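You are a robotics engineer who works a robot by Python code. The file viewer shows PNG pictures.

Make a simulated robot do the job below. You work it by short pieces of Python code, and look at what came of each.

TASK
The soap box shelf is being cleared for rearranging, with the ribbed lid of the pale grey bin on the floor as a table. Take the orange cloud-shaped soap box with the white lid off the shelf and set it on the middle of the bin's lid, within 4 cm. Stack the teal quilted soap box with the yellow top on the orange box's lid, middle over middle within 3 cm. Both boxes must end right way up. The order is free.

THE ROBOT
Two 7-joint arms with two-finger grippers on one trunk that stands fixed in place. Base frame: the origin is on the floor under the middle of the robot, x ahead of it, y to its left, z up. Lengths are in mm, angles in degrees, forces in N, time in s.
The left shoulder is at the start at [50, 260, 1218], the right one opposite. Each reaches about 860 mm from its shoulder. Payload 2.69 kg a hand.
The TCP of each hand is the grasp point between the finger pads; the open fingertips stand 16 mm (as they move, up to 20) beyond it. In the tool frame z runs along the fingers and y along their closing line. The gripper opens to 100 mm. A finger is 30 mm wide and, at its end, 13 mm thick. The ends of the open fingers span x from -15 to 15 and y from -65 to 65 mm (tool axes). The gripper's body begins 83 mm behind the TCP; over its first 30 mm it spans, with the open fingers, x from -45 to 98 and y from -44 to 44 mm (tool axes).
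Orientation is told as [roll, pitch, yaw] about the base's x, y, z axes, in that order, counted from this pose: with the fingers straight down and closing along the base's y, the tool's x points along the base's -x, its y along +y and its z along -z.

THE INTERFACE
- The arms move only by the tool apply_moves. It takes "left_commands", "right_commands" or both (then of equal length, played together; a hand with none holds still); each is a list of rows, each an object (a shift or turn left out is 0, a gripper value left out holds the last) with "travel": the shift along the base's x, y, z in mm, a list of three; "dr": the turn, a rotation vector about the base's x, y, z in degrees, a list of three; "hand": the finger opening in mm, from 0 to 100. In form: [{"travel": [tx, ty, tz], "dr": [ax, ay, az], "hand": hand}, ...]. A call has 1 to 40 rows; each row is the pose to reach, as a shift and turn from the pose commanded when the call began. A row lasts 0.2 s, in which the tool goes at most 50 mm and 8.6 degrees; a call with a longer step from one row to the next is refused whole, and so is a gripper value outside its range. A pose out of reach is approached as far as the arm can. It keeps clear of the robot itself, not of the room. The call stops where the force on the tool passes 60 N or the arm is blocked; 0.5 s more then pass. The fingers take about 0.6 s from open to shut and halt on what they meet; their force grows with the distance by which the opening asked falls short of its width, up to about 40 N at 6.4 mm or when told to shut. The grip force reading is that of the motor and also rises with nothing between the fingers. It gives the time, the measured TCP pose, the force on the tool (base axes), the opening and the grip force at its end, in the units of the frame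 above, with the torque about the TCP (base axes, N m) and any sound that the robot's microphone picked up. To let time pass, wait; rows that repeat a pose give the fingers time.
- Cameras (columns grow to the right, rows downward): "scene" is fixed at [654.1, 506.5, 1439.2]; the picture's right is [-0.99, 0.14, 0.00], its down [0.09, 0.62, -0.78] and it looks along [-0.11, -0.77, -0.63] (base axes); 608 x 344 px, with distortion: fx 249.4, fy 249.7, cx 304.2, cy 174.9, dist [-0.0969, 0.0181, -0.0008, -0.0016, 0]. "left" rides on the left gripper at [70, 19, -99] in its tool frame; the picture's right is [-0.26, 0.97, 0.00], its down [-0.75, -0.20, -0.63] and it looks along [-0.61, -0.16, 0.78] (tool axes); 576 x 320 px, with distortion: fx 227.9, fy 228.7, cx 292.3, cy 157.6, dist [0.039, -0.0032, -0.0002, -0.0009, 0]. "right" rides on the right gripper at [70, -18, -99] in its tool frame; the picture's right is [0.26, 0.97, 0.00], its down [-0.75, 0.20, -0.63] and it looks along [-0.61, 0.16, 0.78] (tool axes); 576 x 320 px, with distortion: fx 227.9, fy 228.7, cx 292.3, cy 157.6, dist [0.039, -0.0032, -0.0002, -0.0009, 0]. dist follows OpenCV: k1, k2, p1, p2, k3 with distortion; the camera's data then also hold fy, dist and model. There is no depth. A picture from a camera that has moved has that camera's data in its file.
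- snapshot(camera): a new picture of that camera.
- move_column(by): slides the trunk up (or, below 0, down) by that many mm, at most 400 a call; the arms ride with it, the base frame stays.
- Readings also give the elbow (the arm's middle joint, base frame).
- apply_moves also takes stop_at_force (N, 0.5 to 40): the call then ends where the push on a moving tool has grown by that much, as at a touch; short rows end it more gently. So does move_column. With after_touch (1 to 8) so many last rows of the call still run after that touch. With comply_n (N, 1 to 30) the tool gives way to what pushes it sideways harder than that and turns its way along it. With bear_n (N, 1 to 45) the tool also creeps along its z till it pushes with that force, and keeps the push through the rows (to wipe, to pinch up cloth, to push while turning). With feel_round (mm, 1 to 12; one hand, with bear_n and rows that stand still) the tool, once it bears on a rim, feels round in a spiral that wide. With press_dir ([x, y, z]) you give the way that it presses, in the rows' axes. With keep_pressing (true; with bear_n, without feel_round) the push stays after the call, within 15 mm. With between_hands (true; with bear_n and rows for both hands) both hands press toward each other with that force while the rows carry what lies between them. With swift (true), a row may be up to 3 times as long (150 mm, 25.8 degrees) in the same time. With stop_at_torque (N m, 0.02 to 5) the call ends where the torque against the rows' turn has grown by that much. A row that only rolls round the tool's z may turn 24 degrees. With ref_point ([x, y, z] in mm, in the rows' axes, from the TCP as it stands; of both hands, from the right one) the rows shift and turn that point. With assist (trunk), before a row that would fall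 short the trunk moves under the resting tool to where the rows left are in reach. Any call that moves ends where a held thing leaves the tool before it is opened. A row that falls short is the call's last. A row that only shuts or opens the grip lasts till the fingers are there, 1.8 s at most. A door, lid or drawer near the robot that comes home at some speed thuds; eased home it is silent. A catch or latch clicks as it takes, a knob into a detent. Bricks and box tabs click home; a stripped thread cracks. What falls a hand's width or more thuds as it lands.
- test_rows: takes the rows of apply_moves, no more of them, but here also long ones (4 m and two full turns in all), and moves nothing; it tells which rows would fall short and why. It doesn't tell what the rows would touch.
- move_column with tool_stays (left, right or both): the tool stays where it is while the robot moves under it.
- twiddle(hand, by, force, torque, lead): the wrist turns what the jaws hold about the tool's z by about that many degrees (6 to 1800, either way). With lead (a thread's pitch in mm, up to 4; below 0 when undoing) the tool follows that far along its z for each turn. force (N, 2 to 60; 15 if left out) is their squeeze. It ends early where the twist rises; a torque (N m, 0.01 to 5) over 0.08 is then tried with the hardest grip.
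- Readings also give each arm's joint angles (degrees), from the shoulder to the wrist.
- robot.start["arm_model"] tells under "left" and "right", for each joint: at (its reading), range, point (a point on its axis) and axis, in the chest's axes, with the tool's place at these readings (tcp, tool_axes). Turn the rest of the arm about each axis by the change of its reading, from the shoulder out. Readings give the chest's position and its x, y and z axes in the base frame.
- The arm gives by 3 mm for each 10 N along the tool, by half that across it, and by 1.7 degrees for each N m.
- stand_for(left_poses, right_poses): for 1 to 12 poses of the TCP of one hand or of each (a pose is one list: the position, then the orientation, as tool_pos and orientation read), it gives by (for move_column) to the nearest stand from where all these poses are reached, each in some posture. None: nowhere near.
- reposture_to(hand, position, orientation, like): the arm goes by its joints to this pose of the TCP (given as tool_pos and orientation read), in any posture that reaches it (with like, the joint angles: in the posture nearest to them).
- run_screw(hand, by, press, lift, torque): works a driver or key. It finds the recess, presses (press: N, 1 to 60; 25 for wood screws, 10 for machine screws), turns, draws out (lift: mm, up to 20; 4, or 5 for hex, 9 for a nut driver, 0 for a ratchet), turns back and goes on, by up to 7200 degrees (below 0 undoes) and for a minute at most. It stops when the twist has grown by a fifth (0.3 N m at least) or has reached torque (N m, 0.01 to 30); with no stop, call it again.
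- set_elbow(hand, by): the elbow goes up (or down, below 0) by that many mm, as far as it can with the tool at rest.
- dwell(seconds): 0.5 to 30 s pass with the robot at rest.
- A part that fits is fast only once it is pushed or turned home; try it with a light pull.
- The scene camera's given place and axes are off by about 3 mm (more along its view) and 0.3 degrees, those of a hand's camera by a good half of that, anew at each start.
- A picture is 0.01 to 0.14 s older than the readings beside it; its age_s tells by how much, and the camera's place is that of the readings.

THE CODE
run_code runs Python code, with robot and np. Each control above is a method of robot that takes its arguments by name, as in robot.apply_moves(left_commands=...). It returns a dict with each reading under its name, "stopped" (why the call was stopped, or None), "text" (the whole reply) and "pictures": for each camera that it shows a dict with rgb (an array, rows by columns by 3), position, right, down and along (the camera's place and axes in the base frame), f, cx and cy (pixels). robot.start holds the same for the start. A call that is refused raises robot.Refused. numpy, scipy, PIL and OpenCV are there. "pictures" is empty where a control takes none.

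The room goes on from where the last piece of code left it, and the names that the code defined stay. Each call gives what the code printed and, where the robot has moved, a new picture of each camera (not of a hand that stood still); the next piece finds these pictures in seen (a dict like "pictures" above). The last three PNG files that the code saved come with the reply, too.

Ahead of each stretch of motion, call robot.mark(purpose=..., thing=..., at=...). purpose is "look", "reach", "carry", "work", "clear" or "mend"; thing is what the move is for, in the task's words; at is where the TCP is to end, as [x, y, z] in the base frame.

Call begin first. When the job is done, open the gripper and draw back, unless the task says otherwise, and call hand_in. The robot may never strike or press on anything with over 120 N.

Request:
begin()

```text
The code runs in /workdir/runs/start0.
clock: 0.0
left_tool_pos: [443.5, -28.2, 1121.8]
left_orientation: [0.0, 0.1, 0.0]
left_ft_force: [1.0, -0.1, -0.3]
left_ft_torque: [0.0, -0.01, 0.02]
left_grip_width: 99.7
left_grip_force: 0.2
left_joint angles: [101.5, 7.2, -85.4, 86.7, 101.2, -96.6, 80.6]
left_elbow: [371.2, 283.3, 1282.2]
right_tool_pos: [284.5, -409.3, 1187.4]
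right_orientation: [0.1, -0.1, -0.1]
right_ft_force: [-0.4, -1.0, -0.2]
right_ft_torque: [-0.03, 0.01, 0.01]
right_grip_width: 99.8
right_grip_force: 0.0
right_joint angles: [26.1, 120.4, -5.6, 126.6, -54.6, 91.0, -151.6]
right_elbow: [-3.1, -547.9, 1373.1]
trunk travel left (down, up): [-276.0, 47.0]
chest position: [-0.7, 0.9, 1217.7]
chest axes: [[1.0, 0.0, 0.0], [0.0, 1.0, 0.0], [0.0, 0.0, 1.0]]
at 0 s; pictures: scene, right, left
```

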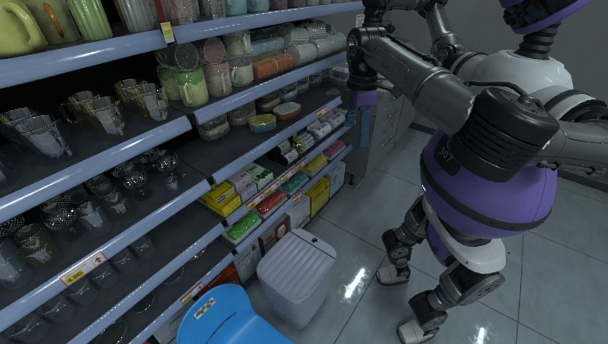

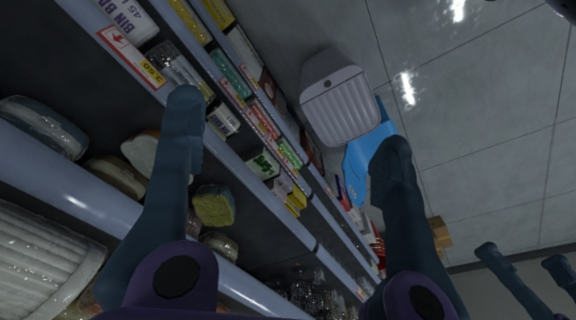

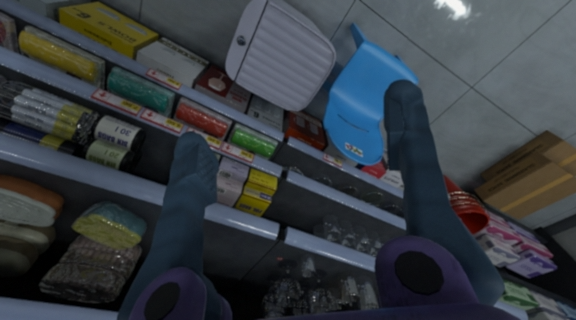

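```python
from PIL import Image
import json
S=robot.start
print(S.keys())
for k,p in S['pictures'].items():
    print(k,{a:(b if a!='rgb' else b.shape) for a,b in p.items()})
    im=Image.fromarray(p['rgb']); im.resize((im.width*3,im.height*3),Image.LANCZOS).save(f'{k}0.png')
print(S['arm_model'])
print([a for a in dir(robot) if not a.startswith('_')])
```

```text
dict_keys(['stopped', 'text', 'clock', 'left_tool_pos', 'left_orientation', 'left_ft_force', 'left_ft_torque', 'left_grip_width', 'left_grip_force', 'left_joint angles', 'left_elbow', 'right_tool_pos', 'right_orientation', 'right_ft_force', 'right_ft_torque', 'right_grip_width', 'right_grip_force', 'right_joint angles', 'right_elbow', 'trunk travel left (down, up)', 'chest position', 'chest axes', 'pictures', 'arm_model'])
scene {'position': array([ 654.1,  506.5, 1439.2]), 'right': array([-0.9896,  0.144 ,  0.    ]), 'down': array([ 0.0908,  0.624 , -0.7761]), 'along': array([-0.1117, -0.768 , -0.6306]), 'f': 249.4, 'cx': 304.2, 'cy': 174.9, 'fy': 249.7, 'dist': array([-0.0969,  0.0181, -0.0008, -0.0016,  0.    ]), 'model': 'radial', 'age_s': 0.033, 'rgb': (344, 608, 3)}
right {'position': array([ 215.5, -427.4, 1286.9]), 'right': array([-2.561e-01,  9.667e-01, -6.000e-04]), 'down': array([0.7493, 0.1989, 0.6317]), 'along': array([ 0.6107,  0.1613, -0.7752]), 'f': 227.9, 'cx': 292.3, 'cy': 157.6, 'fy': 228.7, 'dist': array([ 0.039 , -0.0032, -0.0002, -0.0009,  0.    ]), 'model': 'radial', 'age_s': 0.03, 'rgb': (320, 576, 3)}
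left {'position': array([ 373.7,   -8.1, 1219.3]), 'right': array([2.548e-01, 9.670e-01, 6.000e-04]), 'down': array([ 0.752 , -0.1984,  0.6286]), 'along': array([ 0.608 , -0.1597, -0.7777]), 'f': 227.9, 'cx': 292.3, 'cy': 157.6, 'fy': 228.7, 'dist': array([ 0.039 , -0.0032, -0.0002, -0.0009,  0.    ]), 'model': 'radial', 'age_s': 0.048, 'rgb': (320, 576, 3)}
{'left': {'at': [101.54, 7.23, -85.44, 86.73, 101.17, -96.57, 80.63], 'range': [[-66.0, 170.0], [-23.0, 147.0], [-147.0, 147.0], [2.0, 144.0], [-164.0, 164.0], [-115.0, 115.0], [-172.0, 172.0]], 'point': [[50.0, 191.4, 0.0], [50.0, 260.0, 0.0], [146.2, 272.5, 19.6], [372.9, 281.7, 67.5], [408.8, 185.0, 83.1], [444.1, -28.3, 107.9], [444.1, -28.2, 52.9]], 'axis': [[0.0, -1.0, 0.0], [-0.2, 0.0, 0.9798], [-0.972, -0.1258, -0.1984], [0.2091, -0.0789, -0.9747], [-0.1622, 0.9801, -0.1142], [-0.9866, -0.1633, 0.0003], [0.0003, -0.0003, 1.0]], 'slides': [False, False, False, False, False, False, False], 'tcp': [444.0, -28.2, -97.1], 'tool_axes': [[-1.0, -0.0005, 0.0003], [-0.0005, 1.0, 0.0003], [-0.0003, 0.0003, -1.0]]}, 'right': {'at': [26.06, 120.36, -5.65, 126.59, -54.63, 91.02, -151.64], 'range': [[-66.0, 170.0], [-23.0, 147.0], [-147.0, 147.0], [2.0, 144.0], [-164.0, 164.0], [-115.0, 115.0], [-172.0, 172.0]], 'point': [[50.0, -191.4, 0.0], [50.0, -260.0, 0.0], [28.0, -345.4, 45.0], [-4.7, -545.7, 157.1], [93.0, -511.6, 170.6], [284.5, -408.4, 174.8], [284.6, -408.4, 119.8]], 'axis': [[0.0, -1.0, 0.0], [-0.8983, 0.0, -0.4394], [-0.2221, -0.8628, 0.4541], [-0.2889, 0.503, 0.8146], [0.8801, 0.4743, 0.0192], [-0.4744, 0.8803, -0.0012], [0.0018, -0.0004, -1.0]], 'slides': [False, False, False, False, False, False, False], 'tcp': [284.9, -408.5, -30.2], 'tool_axes': [[-1.0, 0.0007, -0.0018], [0.0007, 1.0, -0.0004], [0.0018, -0.0004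, -1.0]]}}
['Refused', 'start']
at 0 s; pictures: scene0.png, right0.png, left0.png
```

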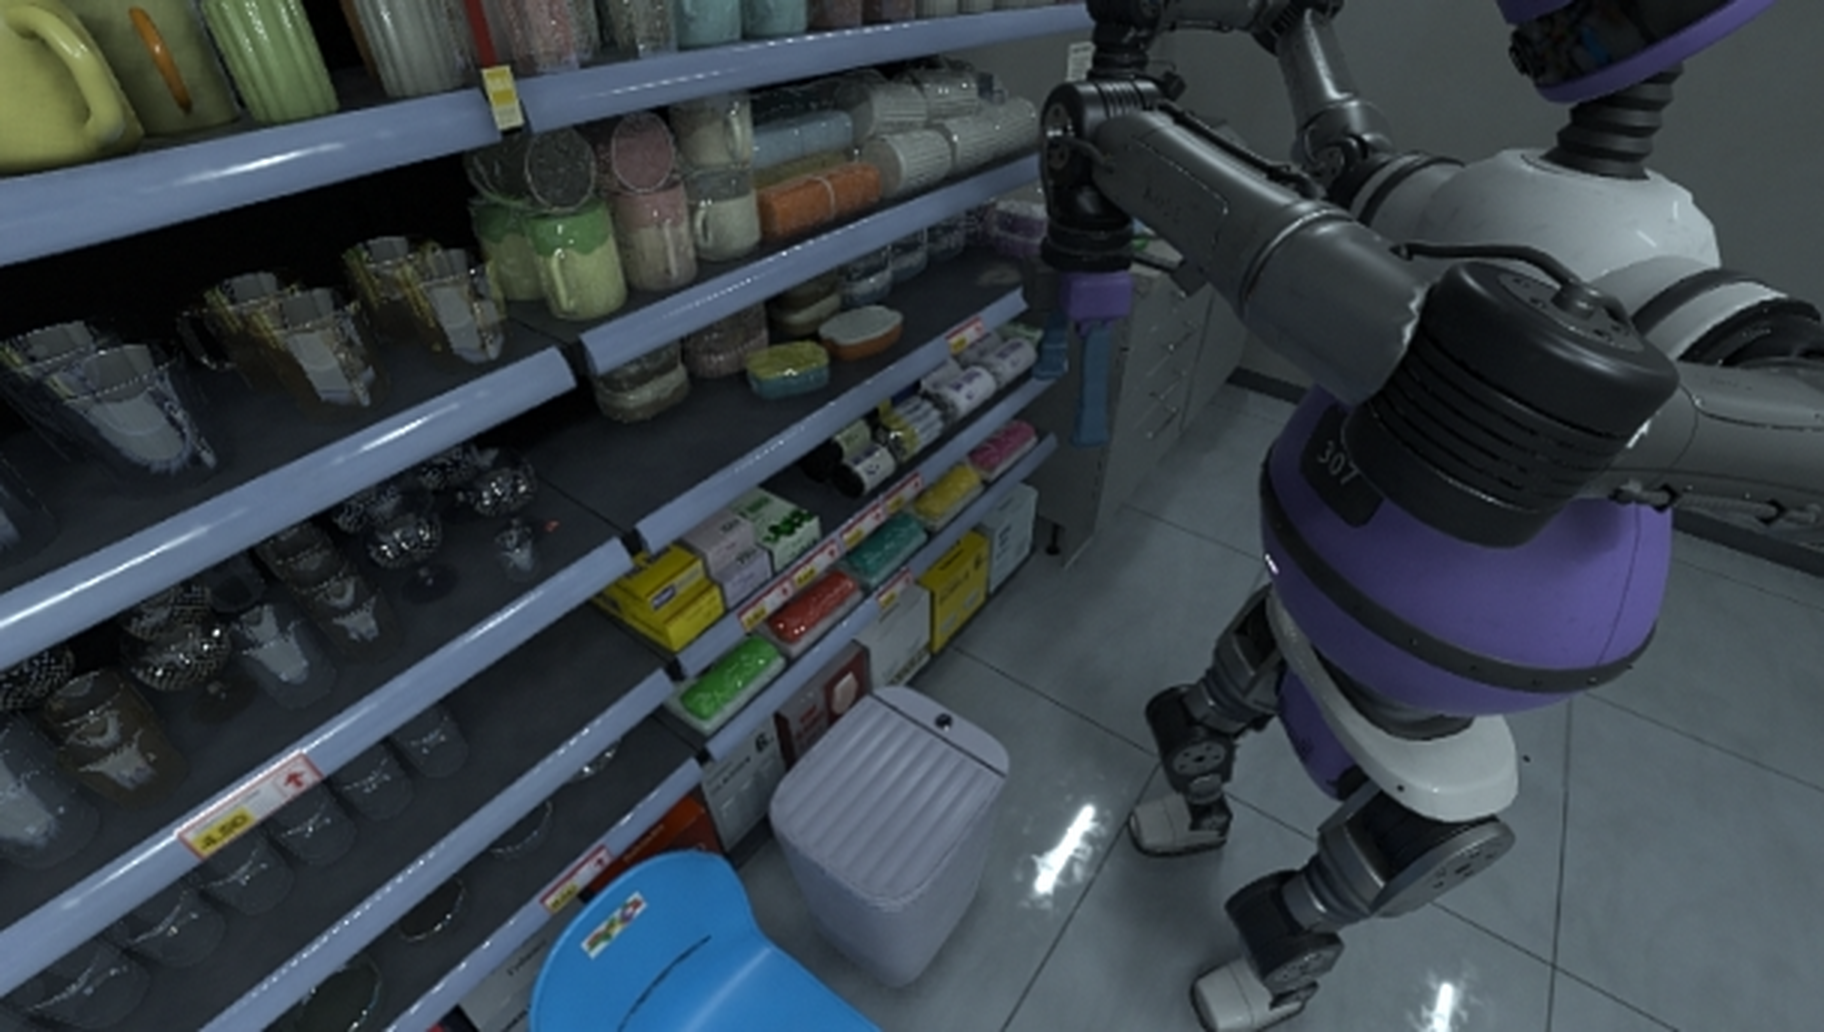

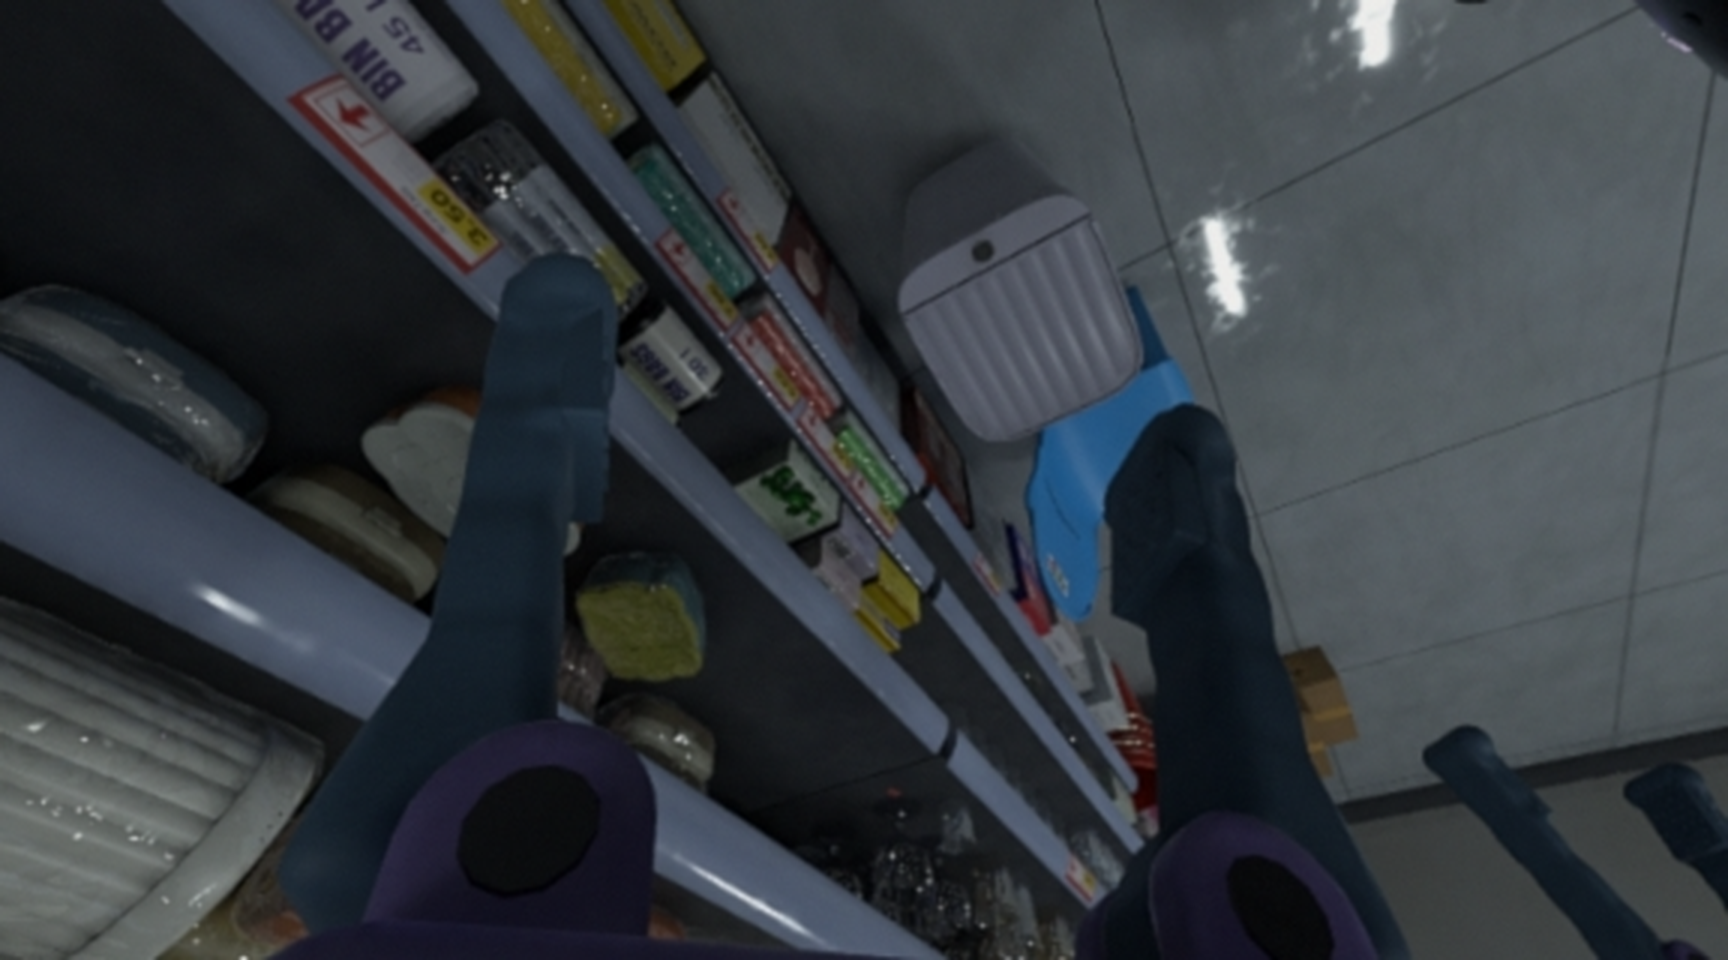

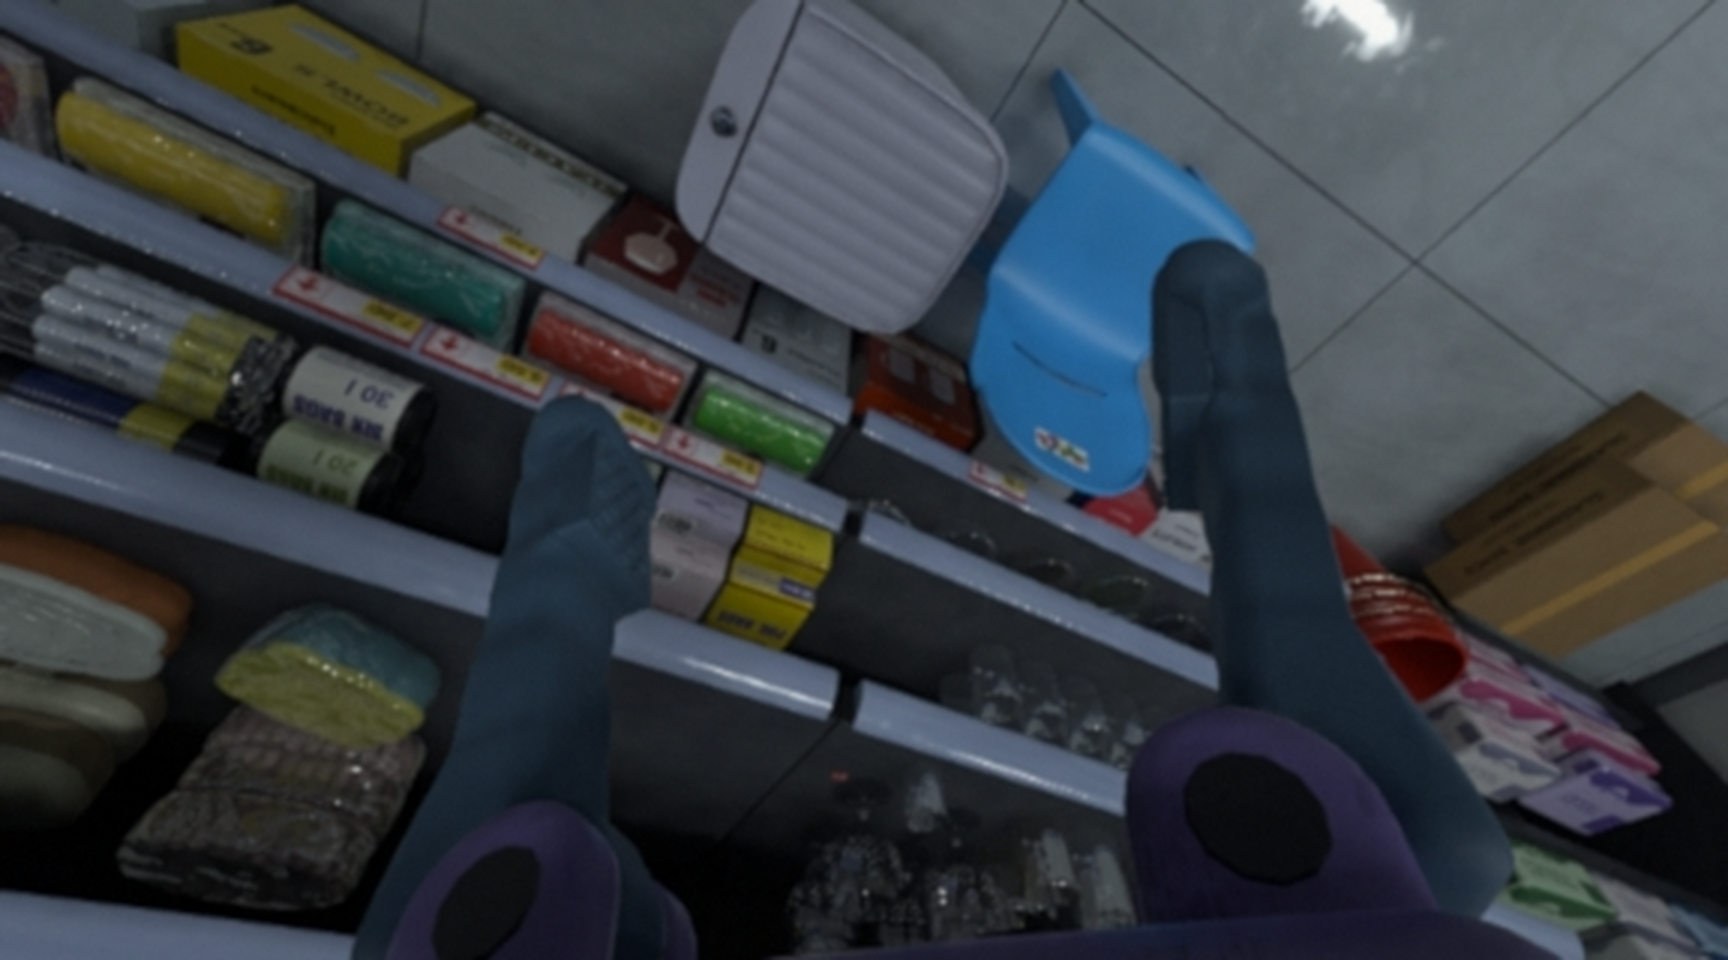

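```python
import cv2
from PIL import ImageDraw
from scipy.spatial.transform import Rotation as Rot
from scipy.optimize import least_squares
np.set_printoptions(precision=1,suppress=True)
P0=S['pictures']
def Kd(p): return np.array([[p['f'],0,p['cx']],[0,p['fy'],p['cy']],[0,0,1.]]),np.array(p['dist'],float)
def Rc(p): return np.array([p['right'],p['down'],p['along']],float)
def ray(p,uv):
    K,d=Kd(p)
    x=cv2.undistortPointsIter(np.array([[uv]],float),K,d,None,None,(3,100,1e-9))[0,0]
    v=Rc(p).T@np.array([x[0],x[1],1.]); return np.array(p['position'],float),v/np.linalg.norm(v)
def proj(p,X):
    X=np.atleast_2d(np.array(X,float)); K,d=Kd(p)
    Y=(X-np.array(p['position']))@Rc(p).T
    return cv2.projectPoints(Y,np.zeros(3),np.zeros(3),K,d)[0][:,0]
def tri(obs):
    A=np.zeros((3,3));b=np.zeros(3)
    for p,uv in obs:
        o,v=ray(p,uv);M=np.eye(3)-np.outer(v,v);A+=M;b+=M@o
    X=np.linalg.solve(A,b)
    return X,[np.round(proj(p,X)[0]-uv,1).tolist() for p,uv in obs]
def onz(p,uv,z):
    o,v=ray(p,uv);return o+v*(z-o[2])/v[2]
def crop(p,box,s,name,pts=None,gain=1.0,step=10,lines=None):
    a=p['rgb'].astype(float)/255
    a=(np.clip(a*gain,0,1)**0.8*255).astype(np.uint8)
    im=Image.fromarray(a).crop(box);im=im.resize((im.width*s,im.height*s),Image.BICUBIC)
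    d=ImageDraw.Draw(im)
    T=lambda u,v:((u-box[0]+.5)*s,(v-box[1]+.5)*s)
    for u in range((box[0]//step+1)*step,box[2],step):
        x=T(u,0)[0];d.line([x,0,x,8],fill='yellow');d.text((x-8,10),str(u),fill='yellow')
        for v in range((box[1]//step+1)*step,box[3],step):
            y=T(0,v)[1];d.ellipse([x-1,y-1,x+1,y+1],fill='yellow')
    for v in range((box[1]//step+1)*step,box[3],step):
        y=T(0,v)[1];d.line([0,y,8,y],fill='yellow');d.text((10,y-5),str(v),fill='yellow')
    if pts is not None:
        for u,v in proj(p,pts):
            x,y=T(u,v);d.ellipse([x-2,y-2,x+2,y+2],fill='red')
    if lines is not None:
        for L in lines:
            d.line([T(u,v) for u,v in proj(p,L)],fill='red')
    im.save(name)
def avg(cam,n=8):
    ps=[robot.snapshot(camera=cam)['pictures'][cam] for _ in range(n)]
    p=dict(ps[-1]);p['rgb']=np.mean([q['rgb'].astype(float) for q in ps],0);return p
crop(P0['scene'],(190,70,350,190),9,'a.png',gain=1.4)
crop(P0['left'],(0,150,180,320),7,'b.png',gain=1.6)
crop(P0['right'],(90,100,330,280),6,'c.png',gain=1.6)
```

```text
at 0 s; pictures: a.png, b.png, c.png
```

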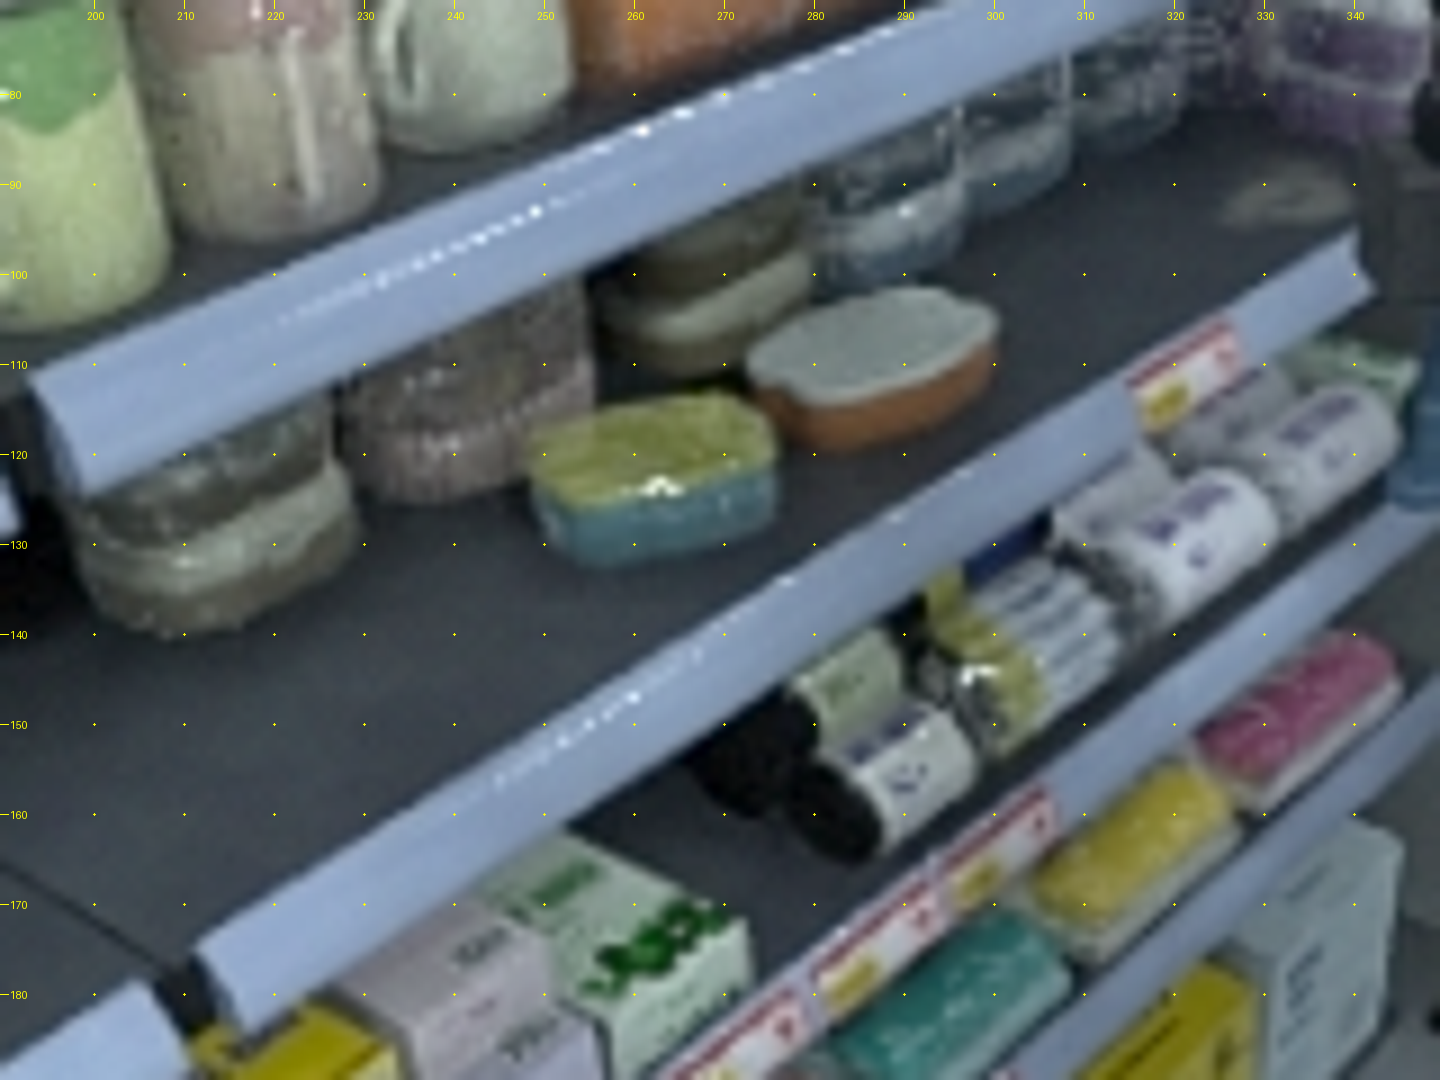

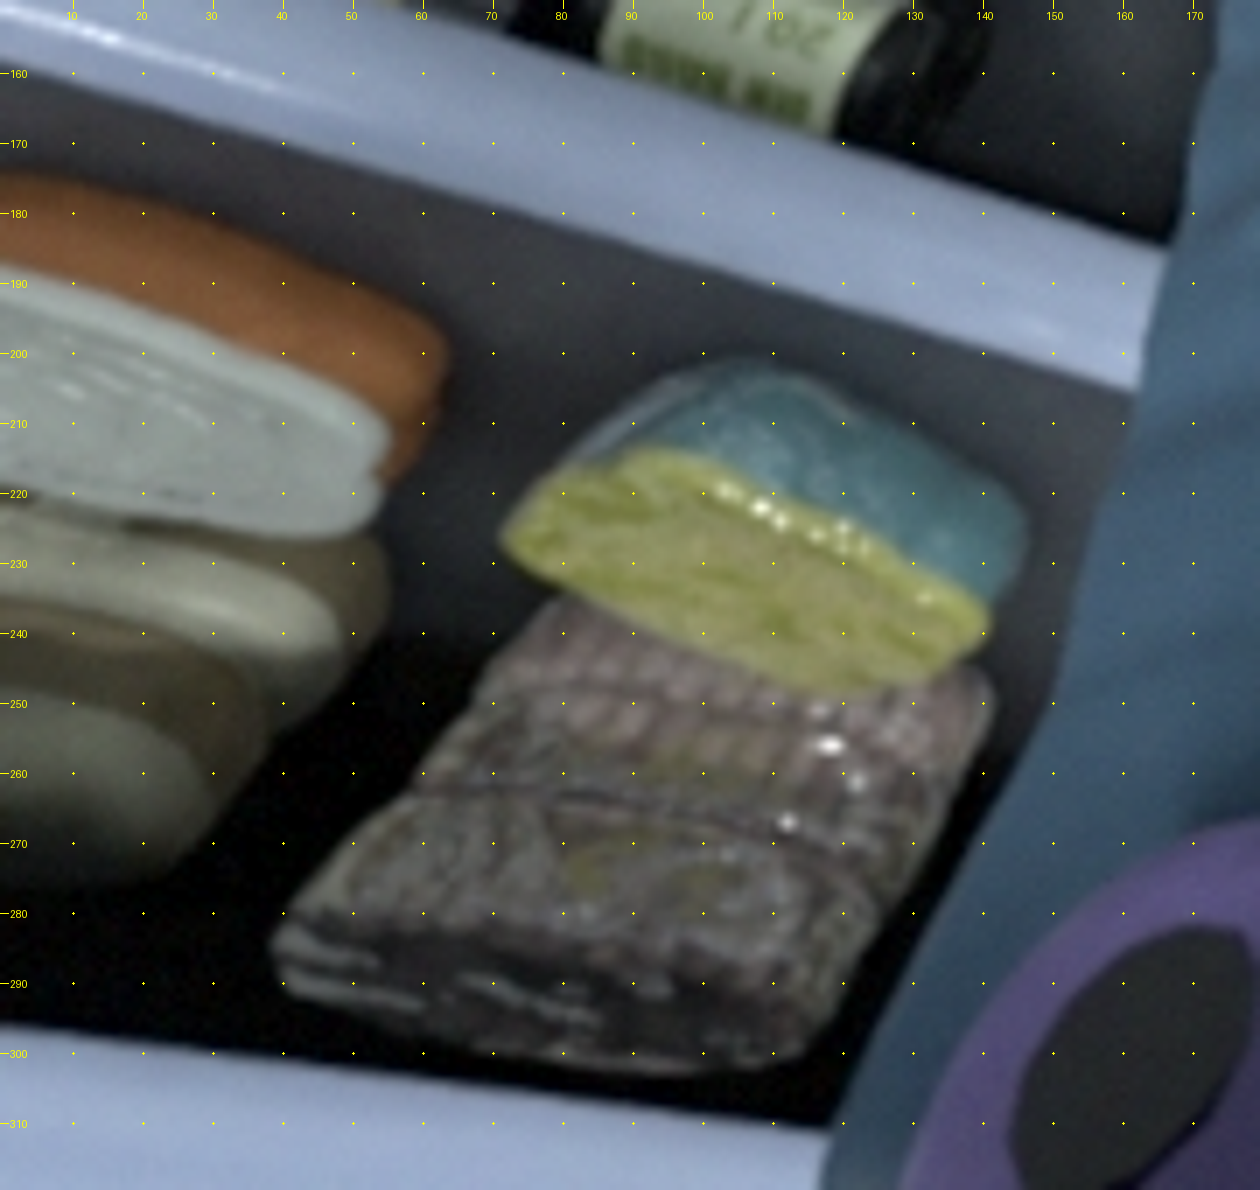

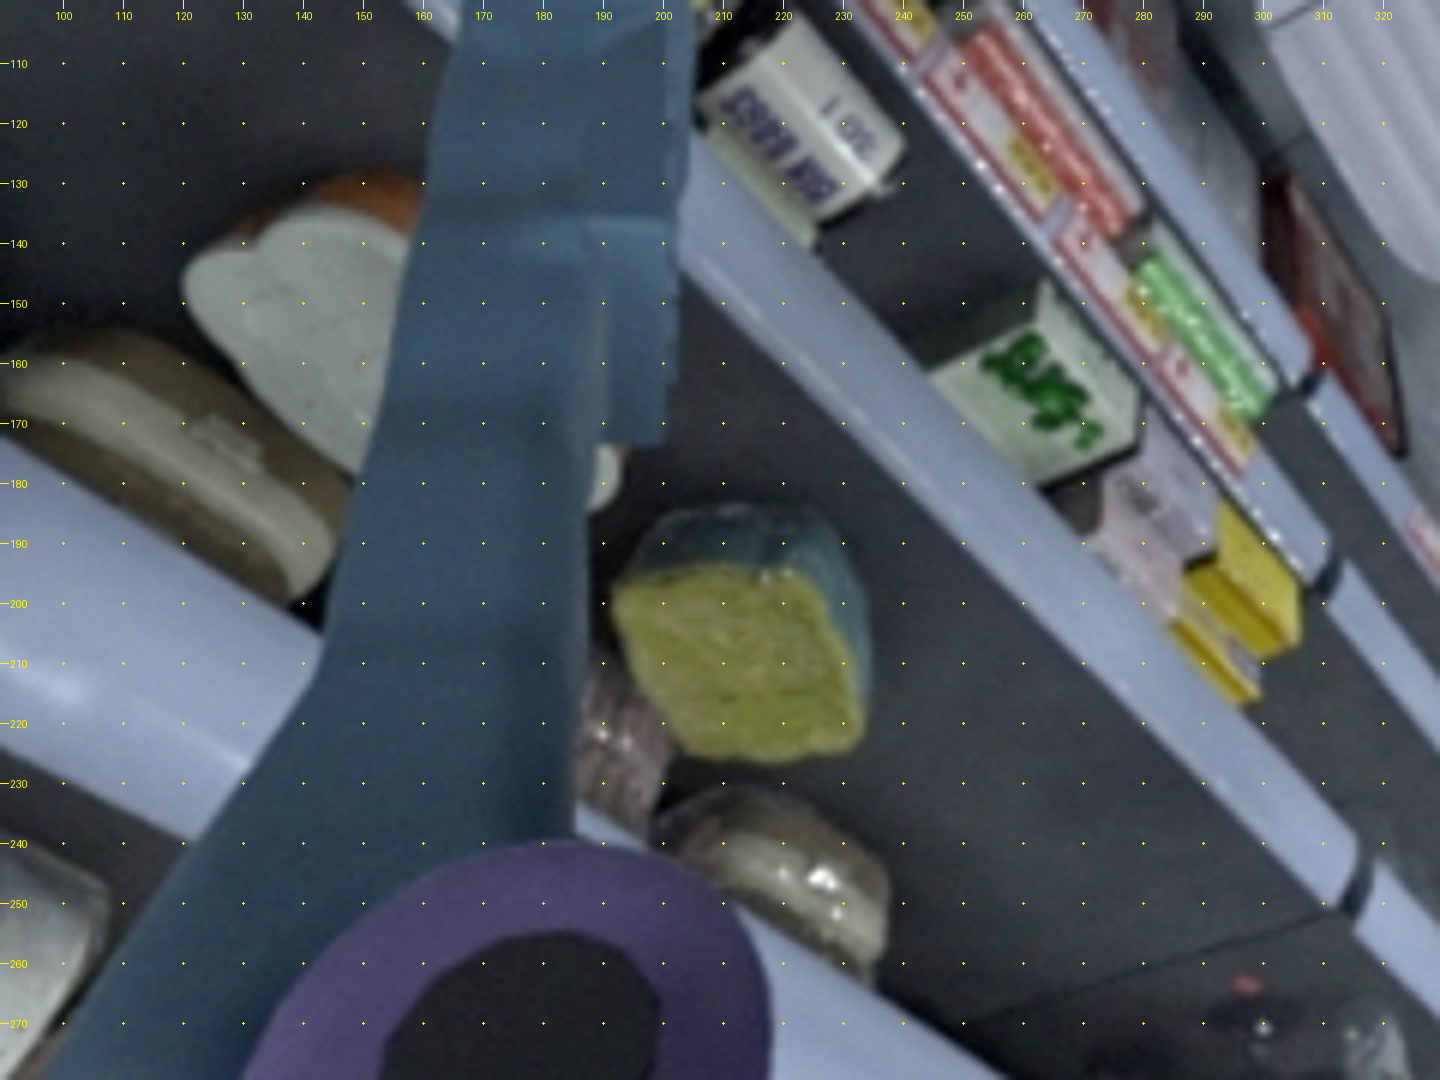

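```python
sc,le,ri=P0['scene'],P0['left'],P0['right']
print('teal top',tri([(sc,(262,119)),(le,(106,232)),(ri,(213,210))]))
print('rail end top',tri([(sc,(211.3,174.5)),(le,(275.5,239.5)),(ri,(312,251))]))
print('rail end bot',tri([(sc,(216,184)),(le,(279,223.5)),(ri,(316,240))]))
print('bin button',tri([(sc,(314.5,240)),(le,(240.7,40.3)),(ri,(327,83.3))]))
print('label', tri([(sc,(314.5,111.5)),(ri,(155,91))]),tri([(sc,(325.5,105)),(ri,(96.5,32.5))]))
crop(sc,(240,215,350,335),9,'a.png',gain=1.4)
crop(le,(210,0,350,125),9,'b.png',gain=1.6)
crop(ri,(285,40,400,160),9,'c.png',gain=1.6)
```

```text
teal top (array([ 691.7, -497.5,  941.1]), [[0.5, 1.6], [-2.5, 3.4], [-0.2, -0.1]])
rail end top (array([ 873.6, -186.6,  902.9]), [[0.5, 1.4], [-1.2, 2.5], [0.3, -0.4]])
rail end bot (array([ 862.3, -174.6,  868.1]), [[0.9, 1.5], [-0.8, 3.2], [0.1, -0.7]])
bin button (array([ 499.1, -211.6,  432.9]), [[-0.1, 0.6], [-1.4, 1.7], [1.2, -0.7]])
label (array([ 436.4, -615.2,  909.4]), [[0.6, 0.6], [-1.7, 2.0]]) (array([ 365.5, -684.7,  909.4]), [[0.7, 0.6], [-2.1, 2.5]])
at 0 s; pictures: a.png, b.png, c.png
```

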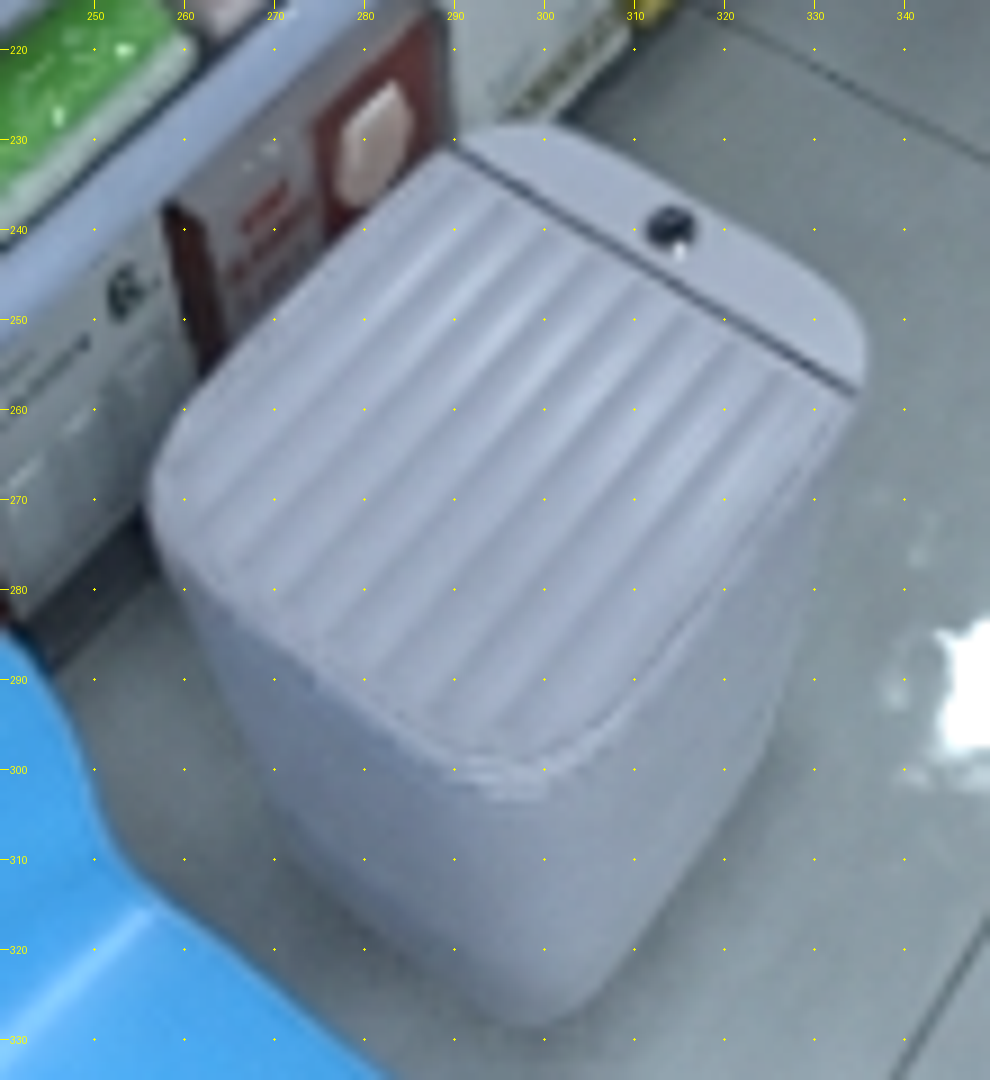

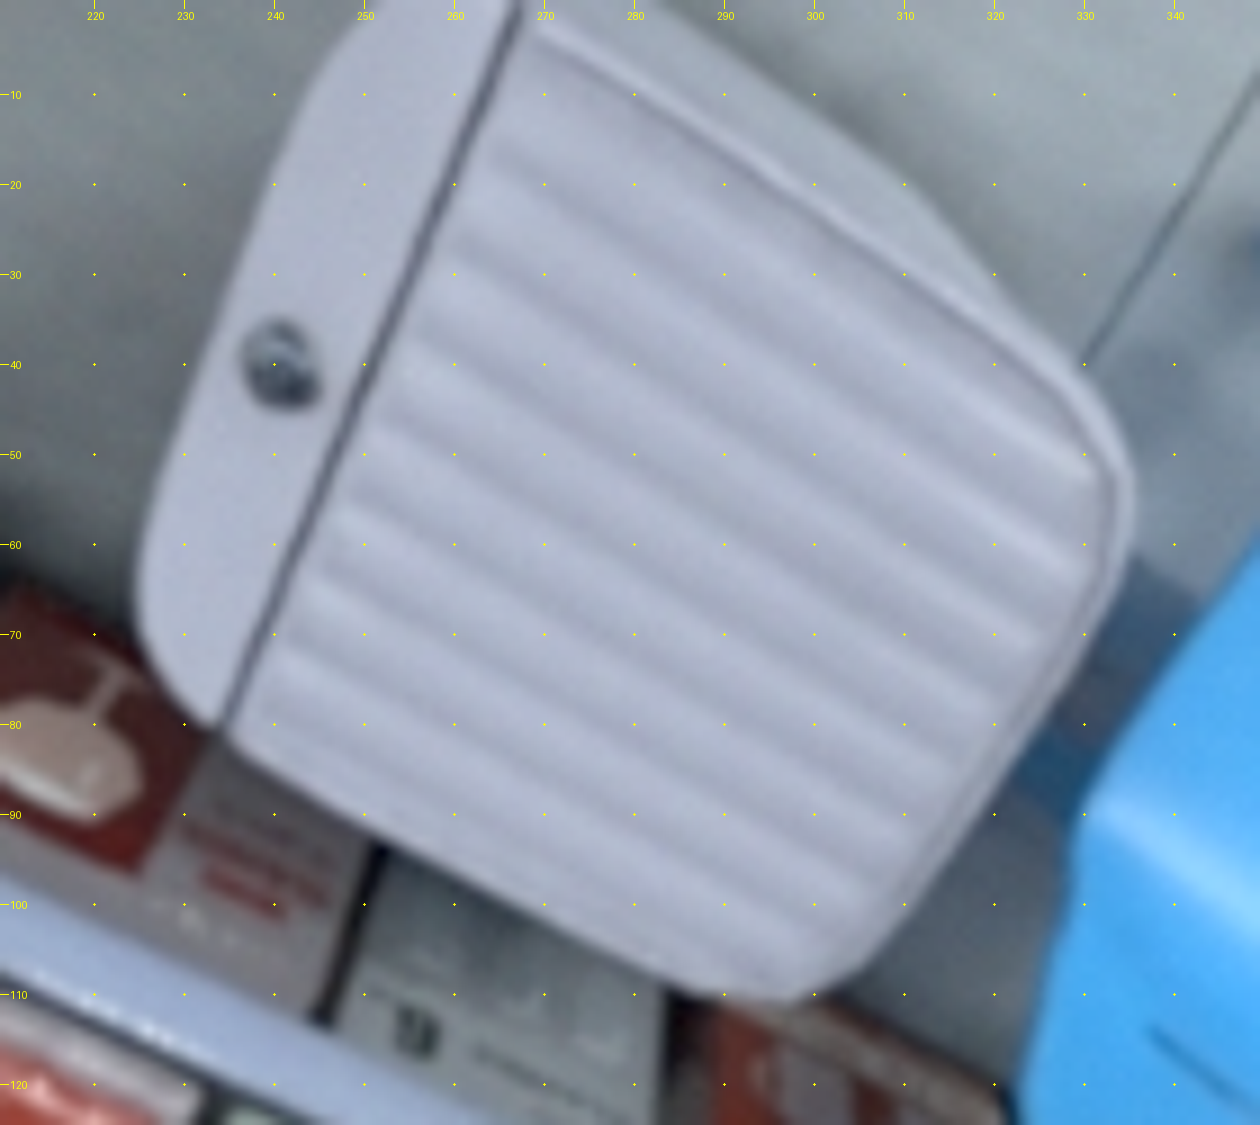

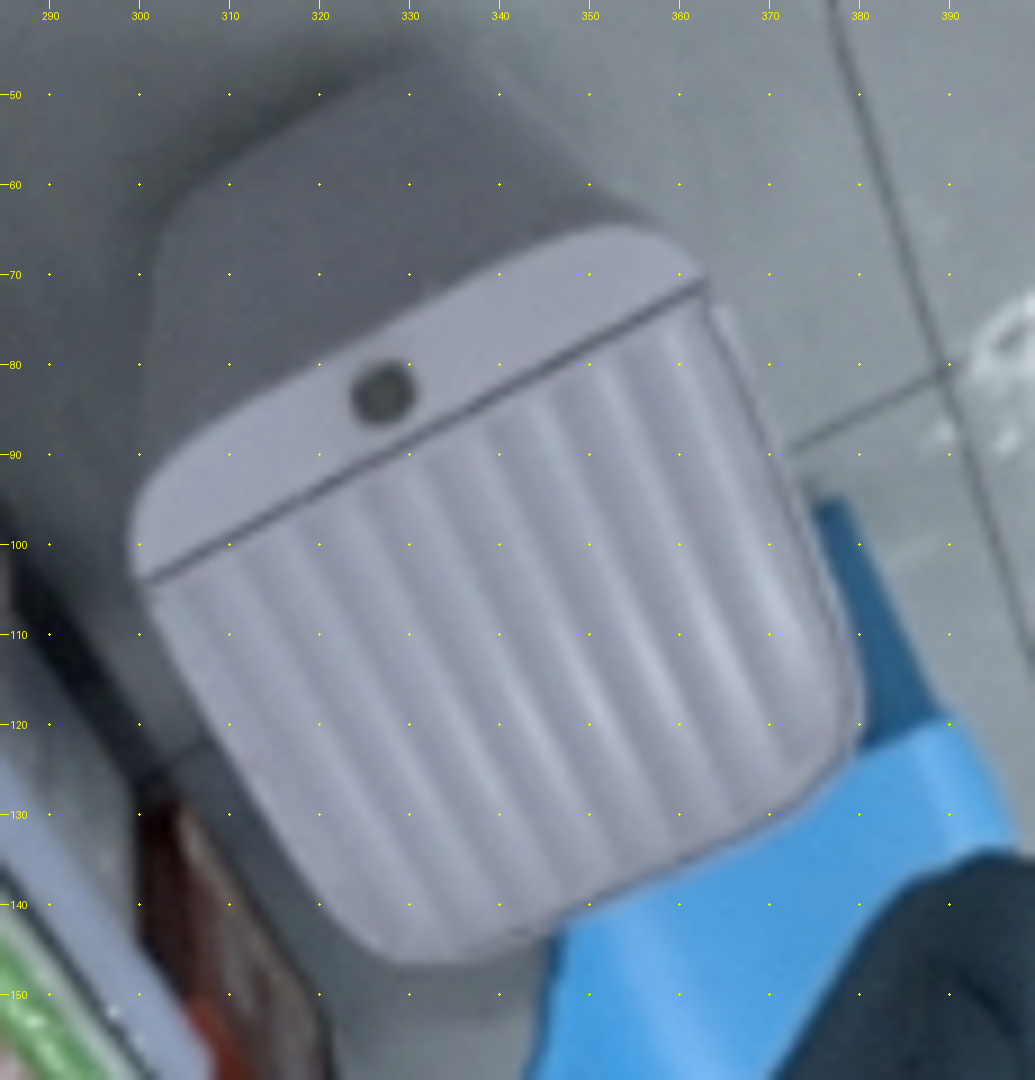

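```python
sc,le,ri=avg('scene',3),avg('left',3),avg('right',3)
for p,q in ((sc,P0['scene']),(le,P0['left']),(ri,P0['right'])):
    print(p['position'],q['position'],np.round(p['along']*1000),np.round(q['along']*1000))
    print(cv2.phaseCorrelate(p['rgb'].mean(2),q['rgb'].astype(float).mean(2)))
crop(sc,(170,90,370,270),7,'a.png',gain=1.4)
crop(le,(70,40,350,260),6,'b.png',gain=1.6)
crop(ri,(85,10,350,270),5,'c.png',gain=1.6)
```

```text
[ 654.1  506.5 1439.2] [ 654.1  506.5 1439.2] [-112. -768. -631.] [-112. -768. -631.]
((0.4991689742021208, 0.0027937897544063617), 0.9973541242270548)
[ 373.7   -8.1 1219.3] [ 373.7   -8.1 1219.3] [ 608. -160. -778.] [ 608. -160. -778.]
((0.010694194347536268, 0.002937931060955634), 0.9620658142487133)
[ 215.5 -427.4 1286.9] [ 215.5 -427.4 1286.9] [ 611.  161. -775.] [ 611.  161. -775.]
((-0.007884765477342626, -0.008244413064716127), 0.9904997379397358)
at 0 s; pictures: a.png, b.png, c.png
```

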